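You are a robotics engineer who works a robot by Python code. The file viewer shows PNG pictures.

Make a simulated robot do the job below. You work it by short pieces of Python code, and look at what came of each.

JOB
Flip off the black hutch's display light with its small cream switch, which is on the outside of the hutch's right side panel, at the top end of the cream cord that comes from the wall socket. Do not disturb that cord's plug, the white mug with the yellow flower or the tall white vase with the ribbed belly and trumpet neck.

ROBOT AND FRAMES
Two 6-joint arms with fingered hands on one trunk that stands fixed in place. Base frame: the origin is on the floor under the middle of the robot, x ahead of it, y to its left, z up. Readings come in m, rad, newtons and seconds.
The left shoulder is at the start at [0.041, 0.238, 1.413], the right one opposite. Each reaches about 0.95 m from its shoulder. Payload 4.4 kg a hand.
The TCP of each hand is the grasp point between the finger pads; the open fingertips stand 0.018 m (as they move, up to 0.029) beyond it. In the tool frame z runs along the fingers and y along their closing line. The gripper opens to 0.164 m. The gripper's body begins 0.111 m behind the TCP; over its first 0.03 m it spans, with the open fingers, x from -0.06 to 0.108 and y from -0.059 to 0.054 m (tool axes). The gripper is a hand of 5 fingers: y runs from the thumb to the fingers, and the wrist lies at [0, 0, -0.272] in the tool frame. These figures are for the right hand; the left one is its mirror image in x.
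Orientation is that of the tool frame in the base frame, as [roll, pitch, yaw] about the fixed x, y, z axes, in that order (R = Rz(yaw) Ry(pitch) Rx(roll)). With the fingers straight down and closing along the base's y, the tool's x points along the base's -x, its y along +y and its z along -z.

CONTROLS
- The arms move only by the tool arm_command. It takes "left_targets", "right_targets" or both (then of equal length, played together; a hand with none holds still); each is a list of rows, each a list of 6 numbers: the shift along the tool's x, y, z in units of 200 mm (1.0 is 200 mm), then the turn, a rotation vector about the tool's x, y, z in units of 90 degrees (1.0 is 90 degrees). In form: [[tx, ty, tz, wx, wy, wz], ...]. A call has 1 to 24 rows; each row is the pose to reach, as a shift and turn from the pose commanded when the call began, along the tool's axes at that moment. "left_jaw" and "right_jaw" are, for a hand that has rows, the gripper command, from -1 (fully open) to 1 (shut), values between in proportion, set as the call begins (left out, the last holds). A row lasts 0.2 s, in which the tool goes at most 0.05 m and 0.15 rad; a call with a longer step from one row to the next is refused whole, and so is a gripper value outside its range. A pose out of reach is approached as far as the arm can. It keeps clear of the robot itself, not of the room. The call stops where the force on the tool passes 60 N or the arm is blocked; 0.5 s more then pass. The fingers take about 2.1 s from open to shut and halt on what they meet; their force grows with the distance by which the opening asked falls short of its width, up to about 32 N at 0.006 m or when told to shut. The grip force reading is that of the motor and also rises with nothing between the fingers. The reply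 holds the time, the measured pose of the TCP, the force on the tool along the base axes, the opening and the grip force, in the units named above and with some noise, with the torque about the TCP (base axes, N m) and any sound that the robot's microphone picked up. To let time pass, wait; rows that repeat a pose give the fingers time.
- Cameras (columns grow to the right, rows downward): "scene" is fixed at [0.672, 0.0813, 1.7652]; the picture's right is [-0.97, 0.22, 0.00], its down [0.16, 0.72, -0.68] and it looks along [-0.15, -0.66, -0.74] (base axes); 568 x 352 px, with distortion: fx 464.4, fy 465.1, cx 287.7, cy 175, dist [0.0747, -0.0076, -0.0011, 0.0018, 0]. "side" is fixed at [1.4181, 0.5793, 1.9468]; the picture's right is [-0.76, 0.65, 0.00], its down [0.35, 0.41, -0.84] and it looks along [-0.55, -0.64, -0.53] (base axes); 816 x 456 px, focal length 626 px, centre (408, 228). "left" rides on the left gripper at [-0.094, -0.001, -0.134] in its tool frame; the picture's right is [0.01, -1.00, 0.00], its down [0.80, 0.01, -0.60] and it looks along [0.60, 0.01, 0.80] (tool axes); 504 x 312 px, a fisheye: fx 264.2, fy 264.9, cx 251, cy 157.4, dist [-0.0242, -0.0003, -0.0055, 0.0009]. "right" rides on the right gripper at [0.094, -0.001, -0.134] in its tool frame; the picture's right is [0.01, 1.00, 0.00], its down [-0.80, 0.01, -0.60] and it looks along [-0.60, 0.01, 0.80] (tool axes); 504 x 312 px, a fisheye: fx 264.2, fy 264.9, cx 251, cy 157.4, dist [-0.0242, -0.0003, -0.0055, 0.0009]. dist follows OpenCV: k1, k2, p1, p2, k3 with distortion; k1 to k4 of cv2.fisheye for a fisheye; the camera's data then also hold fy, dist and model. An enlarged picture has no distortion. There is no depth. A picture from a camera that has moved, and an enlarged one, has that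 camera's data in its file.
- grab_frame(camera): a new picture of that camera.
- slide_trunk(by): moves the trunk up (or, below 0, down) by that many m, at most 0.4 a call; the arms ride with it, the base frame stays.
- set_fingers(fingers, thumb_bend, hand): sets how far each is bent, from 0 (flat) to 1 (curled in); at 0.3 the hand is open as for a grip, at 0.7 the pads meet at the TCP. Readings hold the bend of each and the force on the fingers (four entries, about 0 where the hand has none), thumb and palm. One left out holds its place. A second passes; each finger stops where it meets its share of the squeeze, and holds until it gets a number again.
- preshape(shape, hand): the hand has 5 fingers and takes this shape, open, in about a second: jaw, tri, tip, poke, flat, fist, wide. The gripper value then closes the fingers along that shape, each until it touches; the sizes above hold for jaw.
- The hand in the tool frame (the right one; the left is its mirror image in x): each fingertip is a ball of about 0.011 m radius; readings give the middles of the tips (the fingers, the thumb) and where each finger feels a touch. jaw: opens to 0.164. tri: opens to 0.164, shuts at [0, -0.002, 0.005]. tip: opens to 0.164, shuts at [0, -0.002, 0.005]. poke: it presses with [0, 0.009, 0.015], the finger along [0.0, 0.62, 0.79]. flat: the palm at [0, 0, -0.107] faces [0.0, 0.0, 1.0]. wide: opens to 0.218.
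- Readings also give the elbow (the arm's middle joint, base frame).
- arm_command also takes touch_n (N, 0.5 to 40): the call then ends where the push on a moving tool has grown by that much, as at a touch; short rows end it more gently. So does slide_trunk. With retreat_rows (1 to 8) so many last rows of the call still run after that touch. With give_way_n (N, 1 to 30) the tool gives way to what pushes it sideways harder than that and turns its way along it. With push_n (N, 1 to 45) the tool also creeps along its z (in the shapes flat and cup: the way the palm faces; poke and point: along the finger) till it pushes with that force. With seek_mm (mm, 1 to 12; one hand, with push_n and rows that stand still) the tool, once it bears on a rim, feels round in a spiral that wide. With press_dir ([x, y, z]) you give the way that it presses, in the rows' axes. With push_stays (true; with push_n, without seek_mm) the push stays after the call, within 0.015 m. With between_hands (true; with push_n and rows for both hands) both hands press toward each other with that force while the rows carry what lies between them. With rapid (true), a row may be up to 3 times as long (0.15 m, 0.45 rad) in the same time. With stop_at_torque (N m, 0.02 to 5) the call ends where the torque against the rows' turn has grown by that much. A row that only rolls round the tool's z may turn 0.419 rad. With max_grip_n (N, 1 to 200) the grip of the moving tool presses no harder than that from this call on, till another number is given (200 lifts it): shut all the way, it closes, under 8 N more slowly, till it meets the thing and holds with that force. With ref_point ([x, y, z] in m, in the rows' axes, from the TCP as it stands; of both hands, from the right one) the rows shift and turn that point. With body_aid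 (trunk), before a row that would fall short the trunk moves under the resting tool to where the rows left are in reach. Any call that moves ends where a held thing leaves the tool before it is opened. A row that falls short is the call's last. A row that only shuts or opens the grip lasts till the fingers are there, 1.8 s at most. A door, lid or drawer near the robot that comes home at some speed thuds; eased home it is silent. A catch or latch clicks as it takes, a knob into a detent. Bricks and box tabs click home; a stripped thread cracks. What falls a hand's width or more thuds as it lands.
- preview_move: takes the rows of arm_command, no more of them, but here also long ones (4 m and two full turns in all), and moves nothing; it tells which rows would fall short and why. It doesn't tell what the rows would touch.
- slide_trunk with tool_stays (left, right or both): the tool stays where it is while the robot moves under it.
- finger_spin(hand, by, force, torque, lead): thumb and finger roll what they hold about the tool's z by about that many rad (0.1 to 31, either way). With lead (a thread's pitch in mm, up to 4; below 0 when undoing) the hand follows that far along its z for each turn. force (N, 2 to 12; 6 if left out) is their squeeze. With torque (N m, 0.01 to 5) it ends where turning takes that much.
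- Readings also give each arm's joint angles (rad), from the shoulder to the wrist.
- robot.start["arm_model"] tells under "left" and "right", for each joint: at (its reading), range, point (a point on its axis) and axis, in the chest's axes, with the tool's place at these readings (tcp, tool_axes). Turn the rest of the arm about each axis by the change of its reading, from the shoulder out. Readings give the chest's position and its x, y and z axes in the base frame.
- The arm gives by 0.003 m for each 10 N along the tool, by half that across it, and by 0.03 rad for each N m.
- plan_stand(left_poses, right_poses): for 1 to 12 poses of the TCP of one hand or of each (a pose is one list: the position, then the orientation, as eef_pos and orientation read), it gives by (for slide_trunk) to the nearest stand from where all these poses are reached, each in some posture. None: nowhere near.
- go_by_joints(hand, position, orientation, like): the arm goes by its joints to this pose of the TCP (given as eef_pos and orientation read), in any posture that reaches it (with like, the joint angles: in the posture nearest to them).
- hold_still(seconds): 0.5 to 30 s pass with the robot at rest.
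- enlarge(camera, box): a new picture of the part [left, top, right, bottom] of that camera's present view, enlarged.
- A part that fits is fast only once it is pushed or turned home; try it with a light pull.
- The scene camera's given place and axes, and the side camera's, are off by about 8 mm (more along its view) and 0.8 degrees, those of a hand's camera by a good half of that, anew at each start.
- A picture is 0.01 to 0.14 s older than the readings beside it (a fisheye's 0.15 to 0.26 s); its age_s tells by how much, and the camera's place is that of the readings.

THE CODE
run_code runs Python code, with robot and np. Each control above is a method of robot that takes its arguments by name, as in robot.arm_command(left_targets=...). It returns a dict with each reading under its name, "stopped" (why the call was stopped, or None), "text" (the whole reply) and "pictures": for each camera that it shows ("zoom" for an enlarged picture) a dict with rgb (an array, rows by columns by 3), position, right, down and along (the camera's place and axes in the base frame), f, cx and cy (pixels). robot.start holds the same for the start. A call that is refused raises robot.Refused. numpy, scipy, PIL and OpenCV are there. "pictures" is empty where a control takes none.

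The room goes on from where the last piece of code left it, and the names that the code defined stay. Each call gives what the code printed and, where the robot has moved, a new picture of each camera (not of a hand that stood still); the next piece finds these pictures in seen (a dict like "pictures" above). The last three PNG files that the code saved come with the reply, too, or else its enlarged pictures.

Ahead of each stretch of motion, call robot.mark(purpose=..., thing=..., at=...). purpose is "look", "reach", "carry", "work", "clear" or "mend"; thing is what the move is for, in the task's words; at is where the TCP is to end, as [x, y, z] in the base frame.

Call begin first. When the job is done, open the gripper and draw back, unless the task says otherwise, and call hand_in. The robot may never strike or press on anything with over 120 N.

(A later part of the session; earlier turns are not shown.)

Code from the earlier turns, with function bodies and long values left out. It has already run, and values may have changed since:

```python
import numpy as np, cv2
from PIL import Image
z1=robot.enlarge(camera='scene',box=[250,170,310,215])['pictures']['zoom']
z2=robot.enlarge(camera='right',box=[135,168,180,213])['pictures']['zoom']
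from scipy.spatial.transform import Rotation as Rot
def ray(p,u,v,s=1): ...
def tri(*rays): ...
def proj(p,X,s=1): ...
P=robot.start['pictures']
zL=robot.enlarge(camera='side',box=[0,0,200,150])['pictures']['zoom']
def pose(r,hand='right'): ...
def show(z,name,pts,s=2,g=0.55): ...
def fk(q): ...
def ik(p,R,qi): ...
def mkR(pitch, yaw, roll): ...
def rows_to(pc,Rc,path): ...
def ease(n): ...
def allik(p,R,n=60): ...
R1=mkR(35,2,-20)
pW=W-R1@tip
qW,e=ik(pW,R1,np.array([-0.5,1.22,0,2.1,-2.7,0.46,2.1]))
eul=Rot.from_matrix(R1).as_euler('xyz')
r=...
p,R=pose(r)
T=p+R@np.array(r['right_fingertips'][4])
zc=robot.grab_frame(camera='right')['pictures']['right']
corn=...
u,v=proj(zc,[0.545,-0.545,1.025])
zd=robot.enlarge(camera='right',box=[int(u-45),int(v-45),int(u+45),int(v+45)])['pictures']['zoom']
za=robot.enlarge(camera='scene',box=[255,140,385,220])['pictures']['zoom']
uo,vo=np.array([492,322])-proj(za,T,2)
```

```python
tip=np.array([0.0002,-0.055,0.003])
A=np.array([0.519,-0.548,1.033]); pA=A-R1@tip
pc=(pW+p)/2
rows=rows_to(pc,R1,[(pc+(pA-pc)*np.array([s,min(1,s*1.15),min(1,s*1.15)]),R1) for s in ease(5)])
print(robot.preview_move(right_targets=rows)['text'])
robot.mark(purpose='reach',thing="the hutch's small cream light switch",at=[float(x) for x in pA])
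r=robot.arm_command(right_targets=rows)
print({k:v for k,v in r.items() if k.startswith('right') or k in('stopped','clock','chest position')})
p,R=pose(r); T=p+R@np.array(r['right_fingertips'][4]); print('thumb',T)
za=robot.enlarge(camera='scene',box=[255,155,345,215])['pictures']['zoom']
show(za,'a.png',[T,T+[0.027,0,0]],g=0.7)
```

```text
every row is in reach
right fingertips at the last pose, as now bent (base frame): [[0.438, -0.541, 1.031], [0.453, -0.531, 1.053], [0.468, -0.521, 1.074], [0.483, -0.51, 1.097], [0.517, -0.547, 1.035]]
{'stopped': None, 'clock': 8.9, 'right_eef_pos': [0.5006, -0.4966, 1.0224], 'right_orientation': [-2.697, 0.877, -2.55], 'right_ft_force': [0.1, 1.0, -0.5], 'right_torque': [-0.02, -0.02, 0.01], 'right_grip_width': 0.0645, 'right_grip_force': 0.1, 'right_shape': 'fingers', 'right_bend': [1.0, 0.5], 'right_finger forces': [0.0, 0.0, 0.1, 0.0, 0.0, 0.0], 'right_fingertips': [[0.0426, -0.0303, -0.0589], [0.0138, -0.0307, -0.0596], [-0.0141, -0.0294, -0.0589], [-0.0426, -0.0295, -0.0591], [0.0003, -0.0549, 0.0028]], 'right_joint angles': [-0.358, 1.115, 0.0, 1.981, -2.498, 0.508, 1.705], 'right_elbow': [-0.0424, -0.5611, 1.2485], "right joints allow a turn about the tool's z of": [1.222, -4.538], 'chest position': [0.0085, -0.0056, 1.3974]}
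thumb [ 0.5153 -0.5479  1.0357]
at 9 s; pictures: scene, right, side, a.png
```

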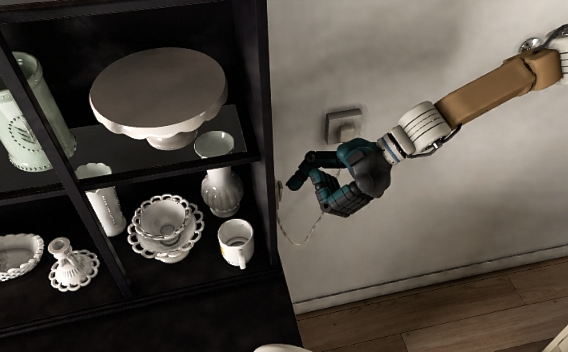

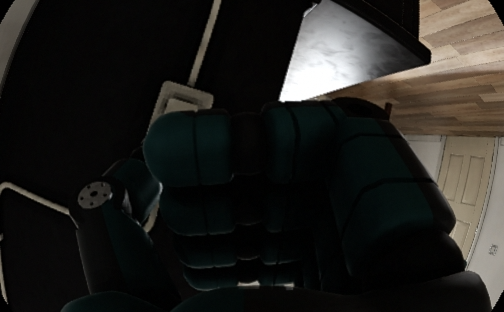

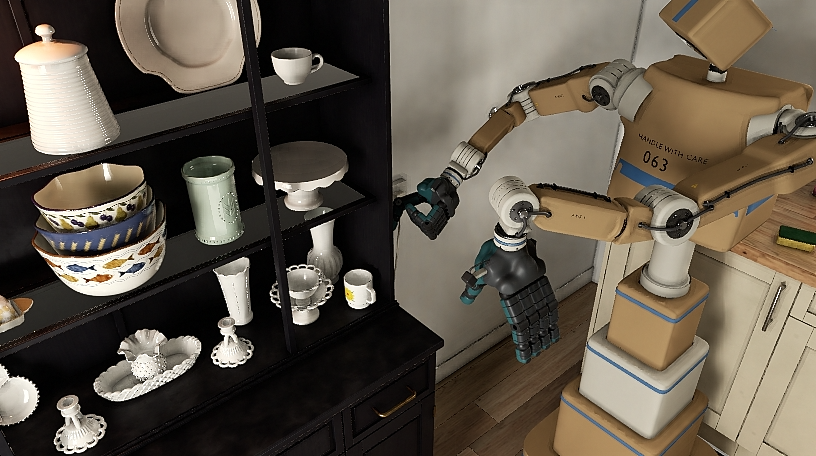

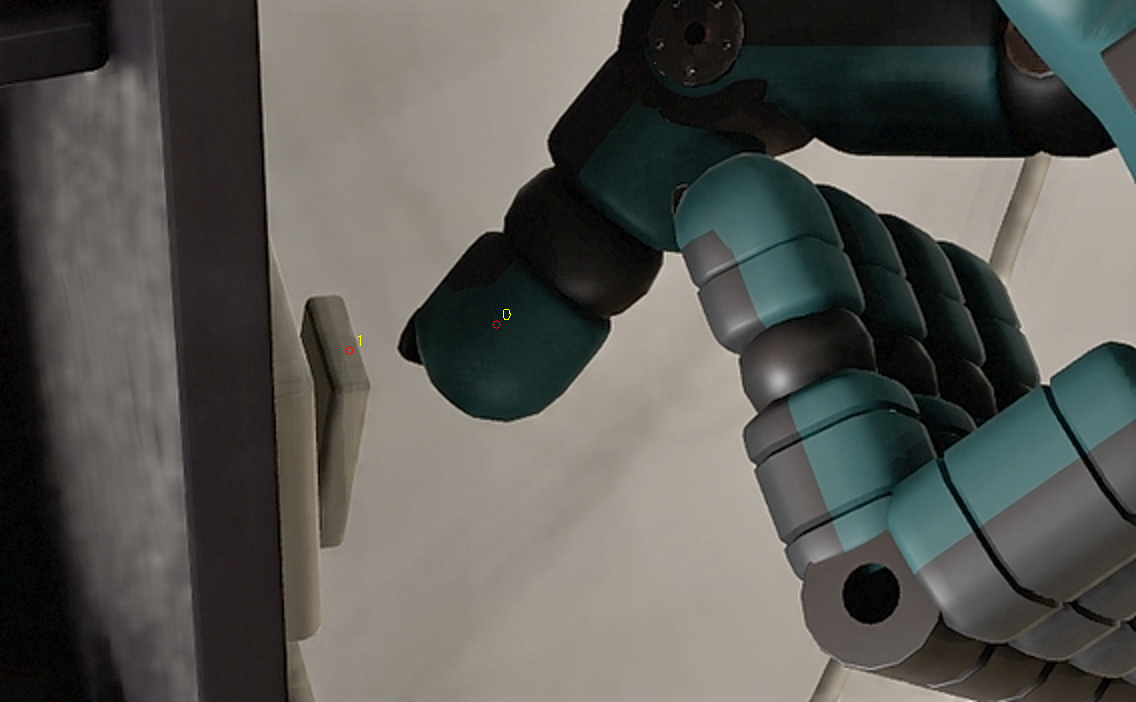

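```python
dx=np.r_[0.003,0.006,0.009,0.009+0.0015*np.arange(1,15)]
path=[(p+np.array([d,0,-0.0025*min(1,d/0.009)]),R) for d in dx]
rows=rows_to(p,R,path)
robot.mark(purpose='work',thing="the hutch's small cream light switch",at=[float(x) for x in p+[0.024,0,-0.0025]])
r=robot.arm_command(right_targets=rows,touch_n=6)
print('\n'.join(l for l in r['text'].split('\n') if not l.startswith('left')))
p,R=pose(r); T=p+R@np.array(r['right_fingertips'][4]); print('thumb',T)
za=robot.enlarge(camera='scene',box=[255,165,325,212])['pictures']['zoom']
show(za,'a.png',[T],g=0.7)
```

```text
clock: 10.9
right_eef_pos: [0.5117, -0.4951, 1.0187]
right_orientation: [-2.691, 0.877, -2.549]
right_ft_force: [-4.4, 1.3, 1.2]
right_torque: [-0.08, -0.03, -0.18]
right_grip_width: 0.0651
right_grip_force: 1.7
right_shape: fingers
right_bend: [1.0, 0.49]
right_finger forces: [0.0, 0.1, 0.0, 0.0, 4.1, 0.1]
right_fingertips: [[0.0426, -0.0303, -0.0589], [0.0138, -0.0307, -0.0596], [-0.0141, -0.0294, -0.0589], [-0.0426, -0.0295, -0.0591], [0.0, -0.0564, 0.0049]]
right_touch: [-, -, -, -, [-0.0089, -0.0629, 0.0201]]
right_joint angles: [-0.314, 1.068, 0.0, 1.955, -2.478, 0.539, 1.648]
right_elbow: [-0.034, -0.5499, 1.2325]
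right joints allow a turn about the tool's z of: [1.396, -4.538]
trunk travel left (down, up): [-0.65, 0.092]
chest position: [0.0074, -0.006, 1.3971]
chest axes: [[1.0, 0.0001, -0.0067], [-0.0001, 1.0, 0.0037], [0.0067, -0.0037, 1.0]]
heard: click
stopped in row 8 (right hand): the force on the tool changed by as much as was asked; the commanded pose now lies on the row's line, as far along as the tool got
thumb [ 0.5284 -0.5476  1.0316]
at 11 s; pictures: scene, right, side, a.png
```

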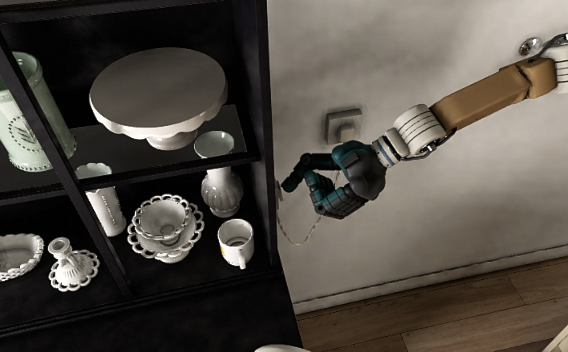

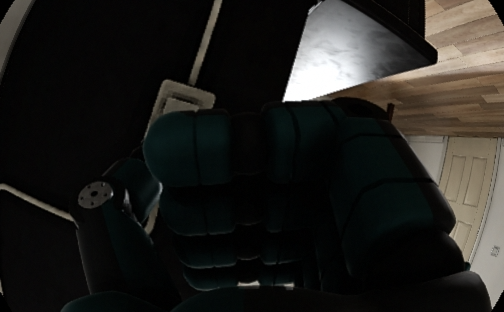

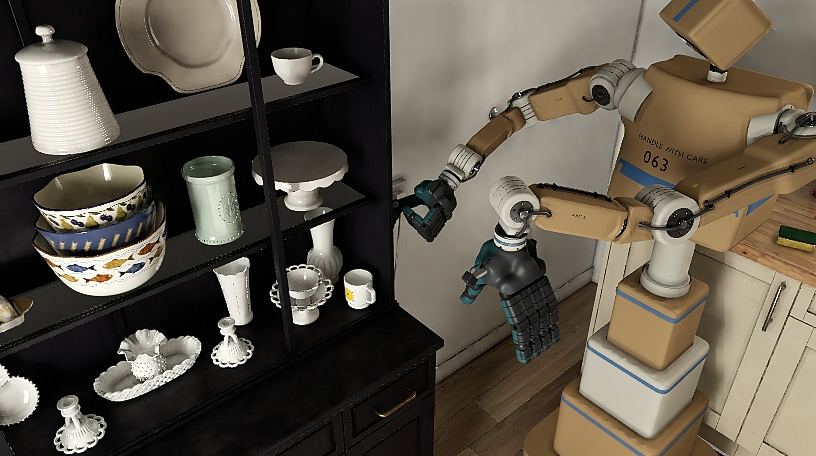

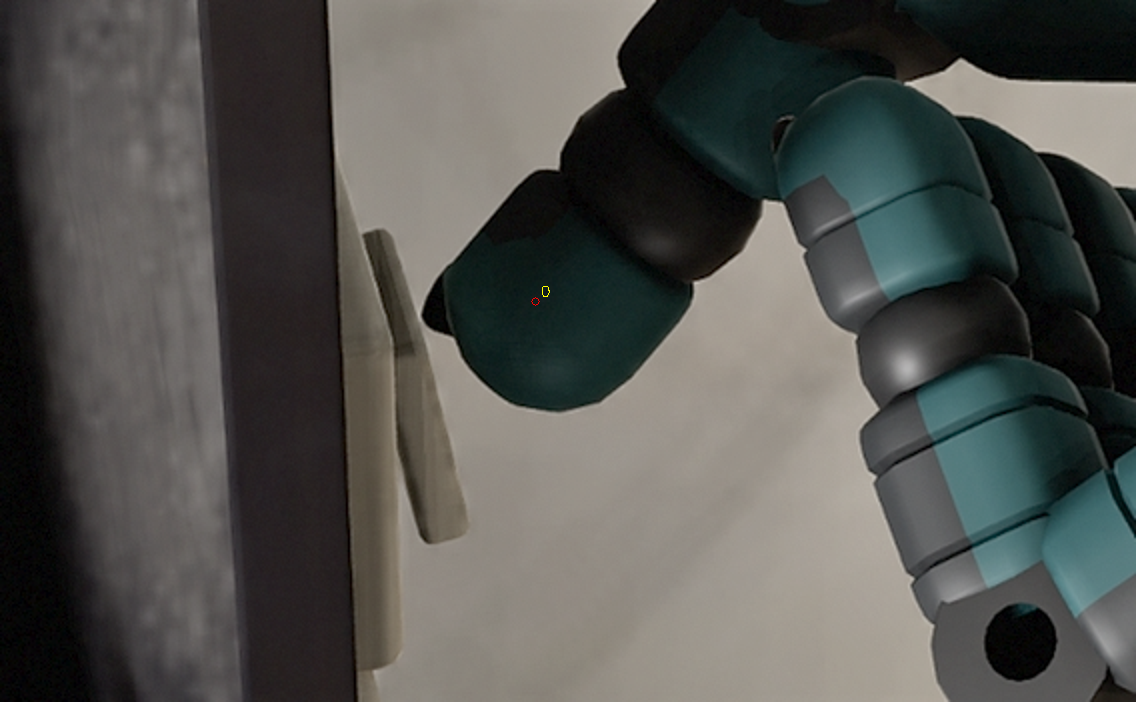

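```python
qn=np.array(r['right_joint angles'])
best=None
for pE,pr in [([0.41,-0.47,1.01],(50,8,-20)),([0.40,-0.46,1.00],(52,12,-20)),([0.41,-0.47,0.99],(48,10,-20))]:
    pE=np.array(pE); RE=mkR(*pr); rv=Rot.from_matrix(R.T@RE).as_rotvec()
    ss=ease(8)
    path=[(p+(pE-p)*np.array([s,s**1.6,s**1.6]),R@Rot.from_rotvec(rv*s**1.3).as_matrix()) for s in ss]
    q=qn.copy(); m5=0
    for pp,RR in path:
        q,e=ik(pp,RR,q); m5=min(m5,q[4])
    rows=rows_to(p,R,path); t=robot.preview_move(right_targets=rows)['text']
    print(pE,pr,q.round(2),round(m5,2),fk(q)[2][3].round(3),t.split('\n')[0])
    print('  thumb',[ (pp+RR@tip).round(3).tolist() for pp,RR in path[:4]])
    if best is None and t.startswith('every row') and m5>-2.8: best=(pE,rows)
if best:
    robot.mark(purpose='clear',thing="the hutch's small cream light switch",at=[float(x) for x in best[0]])
    r=robot.arm_command(right_targets=best[1])
    print(r['stopped'],r['right_eef_pos'],r['right_ft_force'],[l for l in r['text'].split('\n') if 'heard' in l])
    if r['stopped'] is None and r['right_eef_pos'][0]<0.43:
        r=robot.preshape(shape='jaw',hand='right')
        print('\n'.join(l for l in r['text'].split('\n') if not l.startswith('left')))
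```

```text
[ 0.41 -0.47  1.01] (50, 8, -20) [-0.56  1.41  0.    2.12 -2.31  0.53  1.75] -2.45 [-0.047 -0.589  1.354] every row is in reach
  thumb [[0.521, -0.546, 1.032], [0.51, -0.545, 1.031], [0.495, -0.542, 1.03], [0.479, -0.537, 1.028]]
[ 0.4  -0.46  1.  ] (52, 12, -20) [-0.55  1.39  0.    2.12 -2.2   0.55  1.58] -2.44 [-0.05  -0.587  1.346] every row is in reach
  thumb [[0.52, -0.546, 1.032], [0.508, -0.544, 1.031], [0.493, -0.54, 1.028], [0.476, -0.533, 1.025]]
[ 0.41 -0.47  0.99] (48, 10, -20) [-0.54  1.29  0.    2.07 -2.26  0.52  1.55] -2.45 [-0.064 -0.577  1.314] every row is in reach
  thumb [[0.521, -0.546, 1.032], [0.51, -0.545, 1.03], [0.496, -0.542, 1.027], [0.48, -0.537, 1.022]]
None [0.412, -0.4713, 1.0085] [-0.7, 0.0, 1.3] []
clock: 14.1
right_eef_pos: [0.412, -0.4712, 1.009]
right_orientation: [-2.862, 0.652, -2.553]
right_ft_force: [0.4, 0.0, 0.4]
right_torque: [0.02, 0.02, -0.02]
right_grip_width: 0.1618
right_grip_force: 0.1
right_shape: jaw
right_bend: [0.34, 0.31]
right_finger forces: [0.0, 0.0, 0.1, 0.0, 0.0, 0.0]
right_fingertips: [[0.0428, 0.0843, 0.0089], [0.014, 0.0854, 0.0087], [-0.014, 0.0845, 0.009], [-0.0426, 0.0855, 0.0084], [-0.0005, -0.0924, 0.0054]]
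right_joint angles: [-0.588, 1.463, 0.0, 2.143, -2.363, 0.489, 1.833]
right_elbow: [-0.0423, -0.5906, 1.3704]
trunk travel left (down, up): [-0.65, 0.092]
chest position: [0.0069, -0.0054, 1.3969]
chest axes: [[1.0, 0.0, -0.0071], [0.0, 1.0, 0.004], [0.0071, -0.004, 1.0]]
at 14 s; pictures: scene, right, side
```

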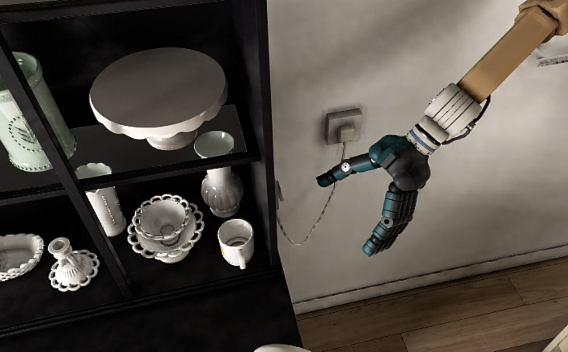

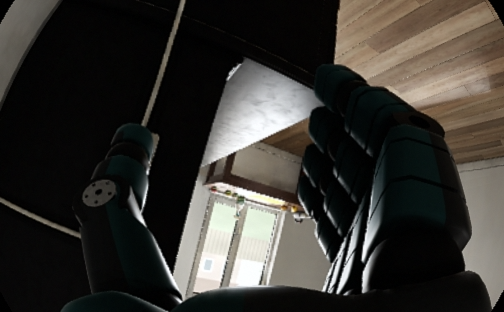

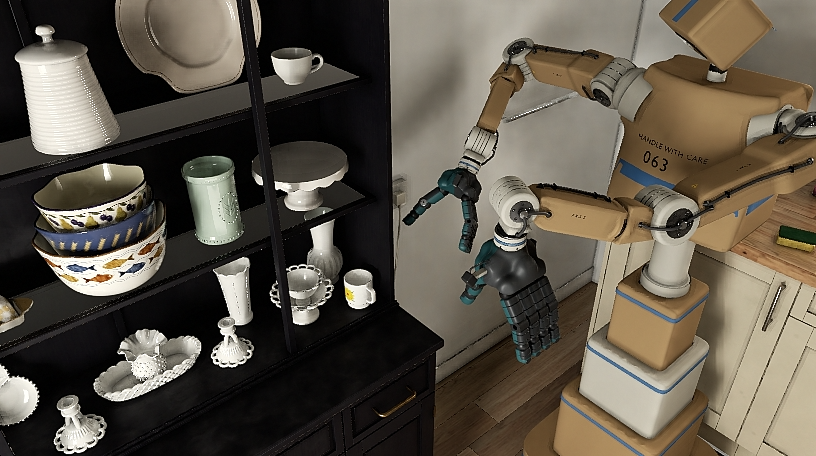

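```python
zL2=robot.enlarge(camera='side',box=[0,0,200,150])['pictures']['zoom']
Image.fromarray(np.hstack([zL['rgb'],zL2['rgb']])).save('light.png')
zr=robot.enlarge(camera='scene',box=[250,170,310,215])['pictures']['zoom']
Image.fromarray(np.hstack([z1['rgb'],zr['rgb']])).save('rocker.png')
s2=robot.grab_frame(camera='scene')['pictures']['scene']['rgb']
a=P['scene']['rgb'][90:290,180:380]; b=s2[90:290,180:380]
Image.fromarray(np.hstack([a,b])).resize((1400,700),Image.BICUBIC).save('things.png')
p,R=pose(r); print([(p+R@np.array(t)).round(3) for t in r['right_fingertips']])
```

```text
[array([ 0.356, -0.414,  0.958]), array([ 0.375, -0.4  ,  0.975]), array([ 0.394, -0.389,  0.992]), array([ 0.412, -0.375,  1.01 ]), array([ 0.452, -0.553,  1.025])]
at 14 s; pictures: light.png, rocker.png, things.png
```

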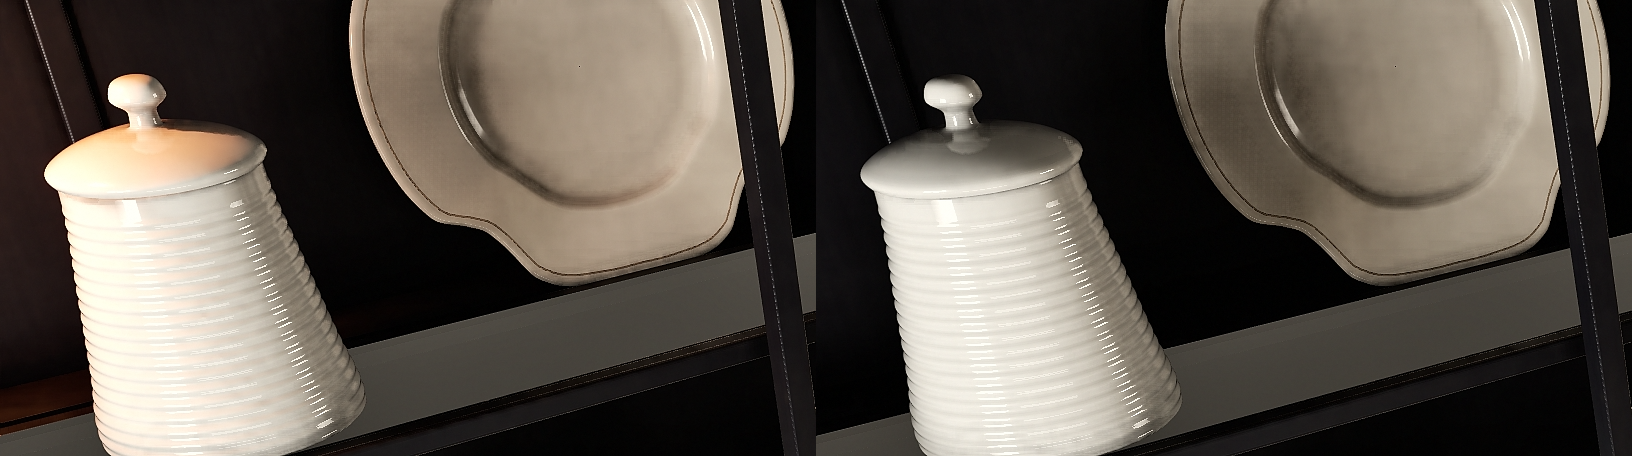

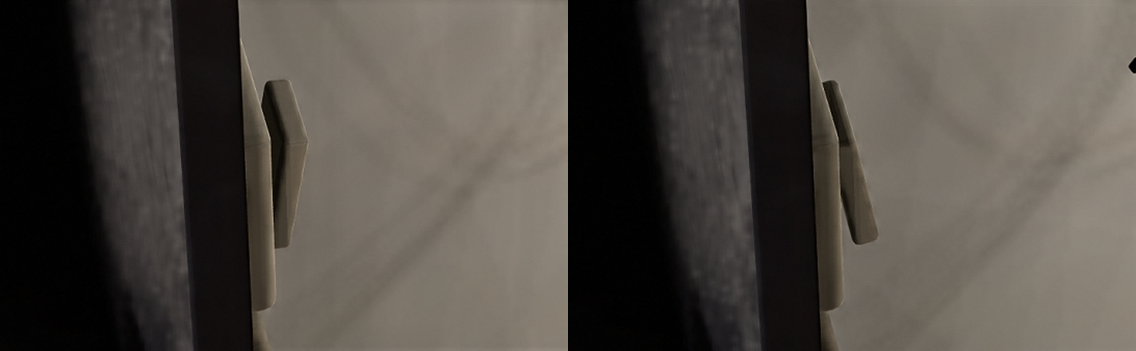

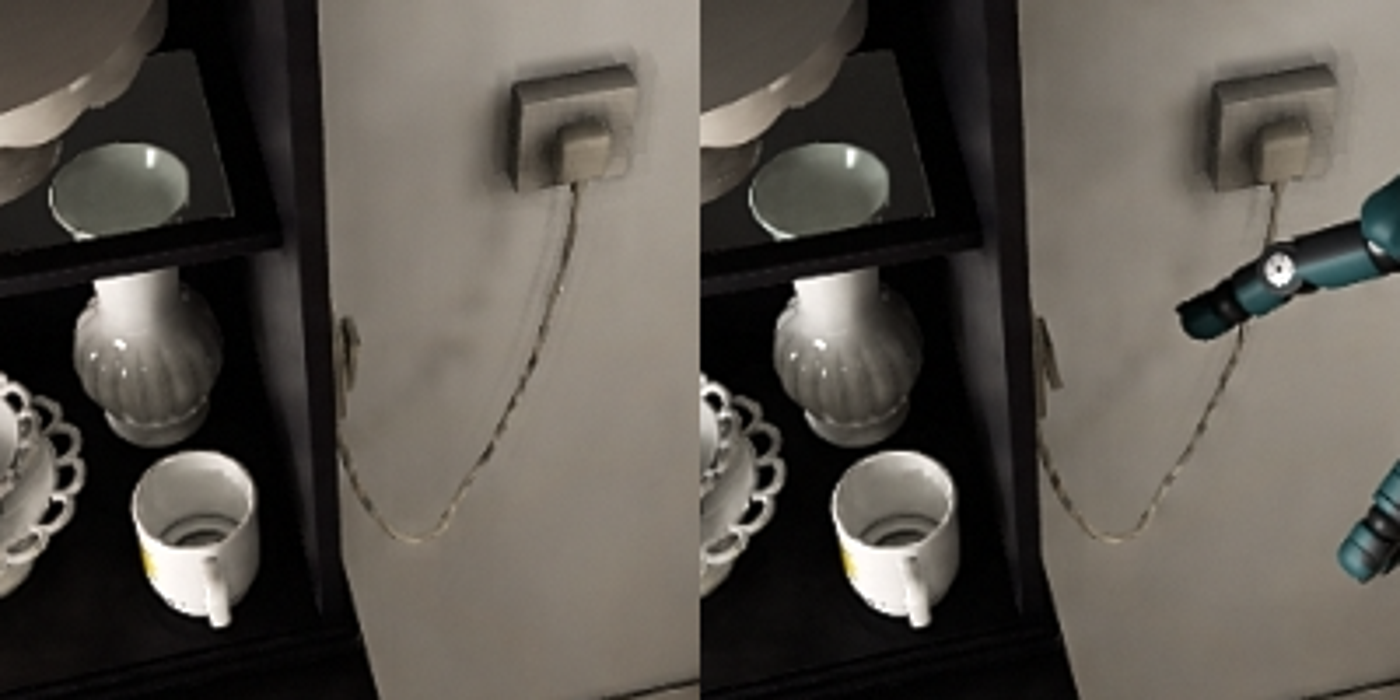

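Request:
hand_in()

```text
Handed in.
```

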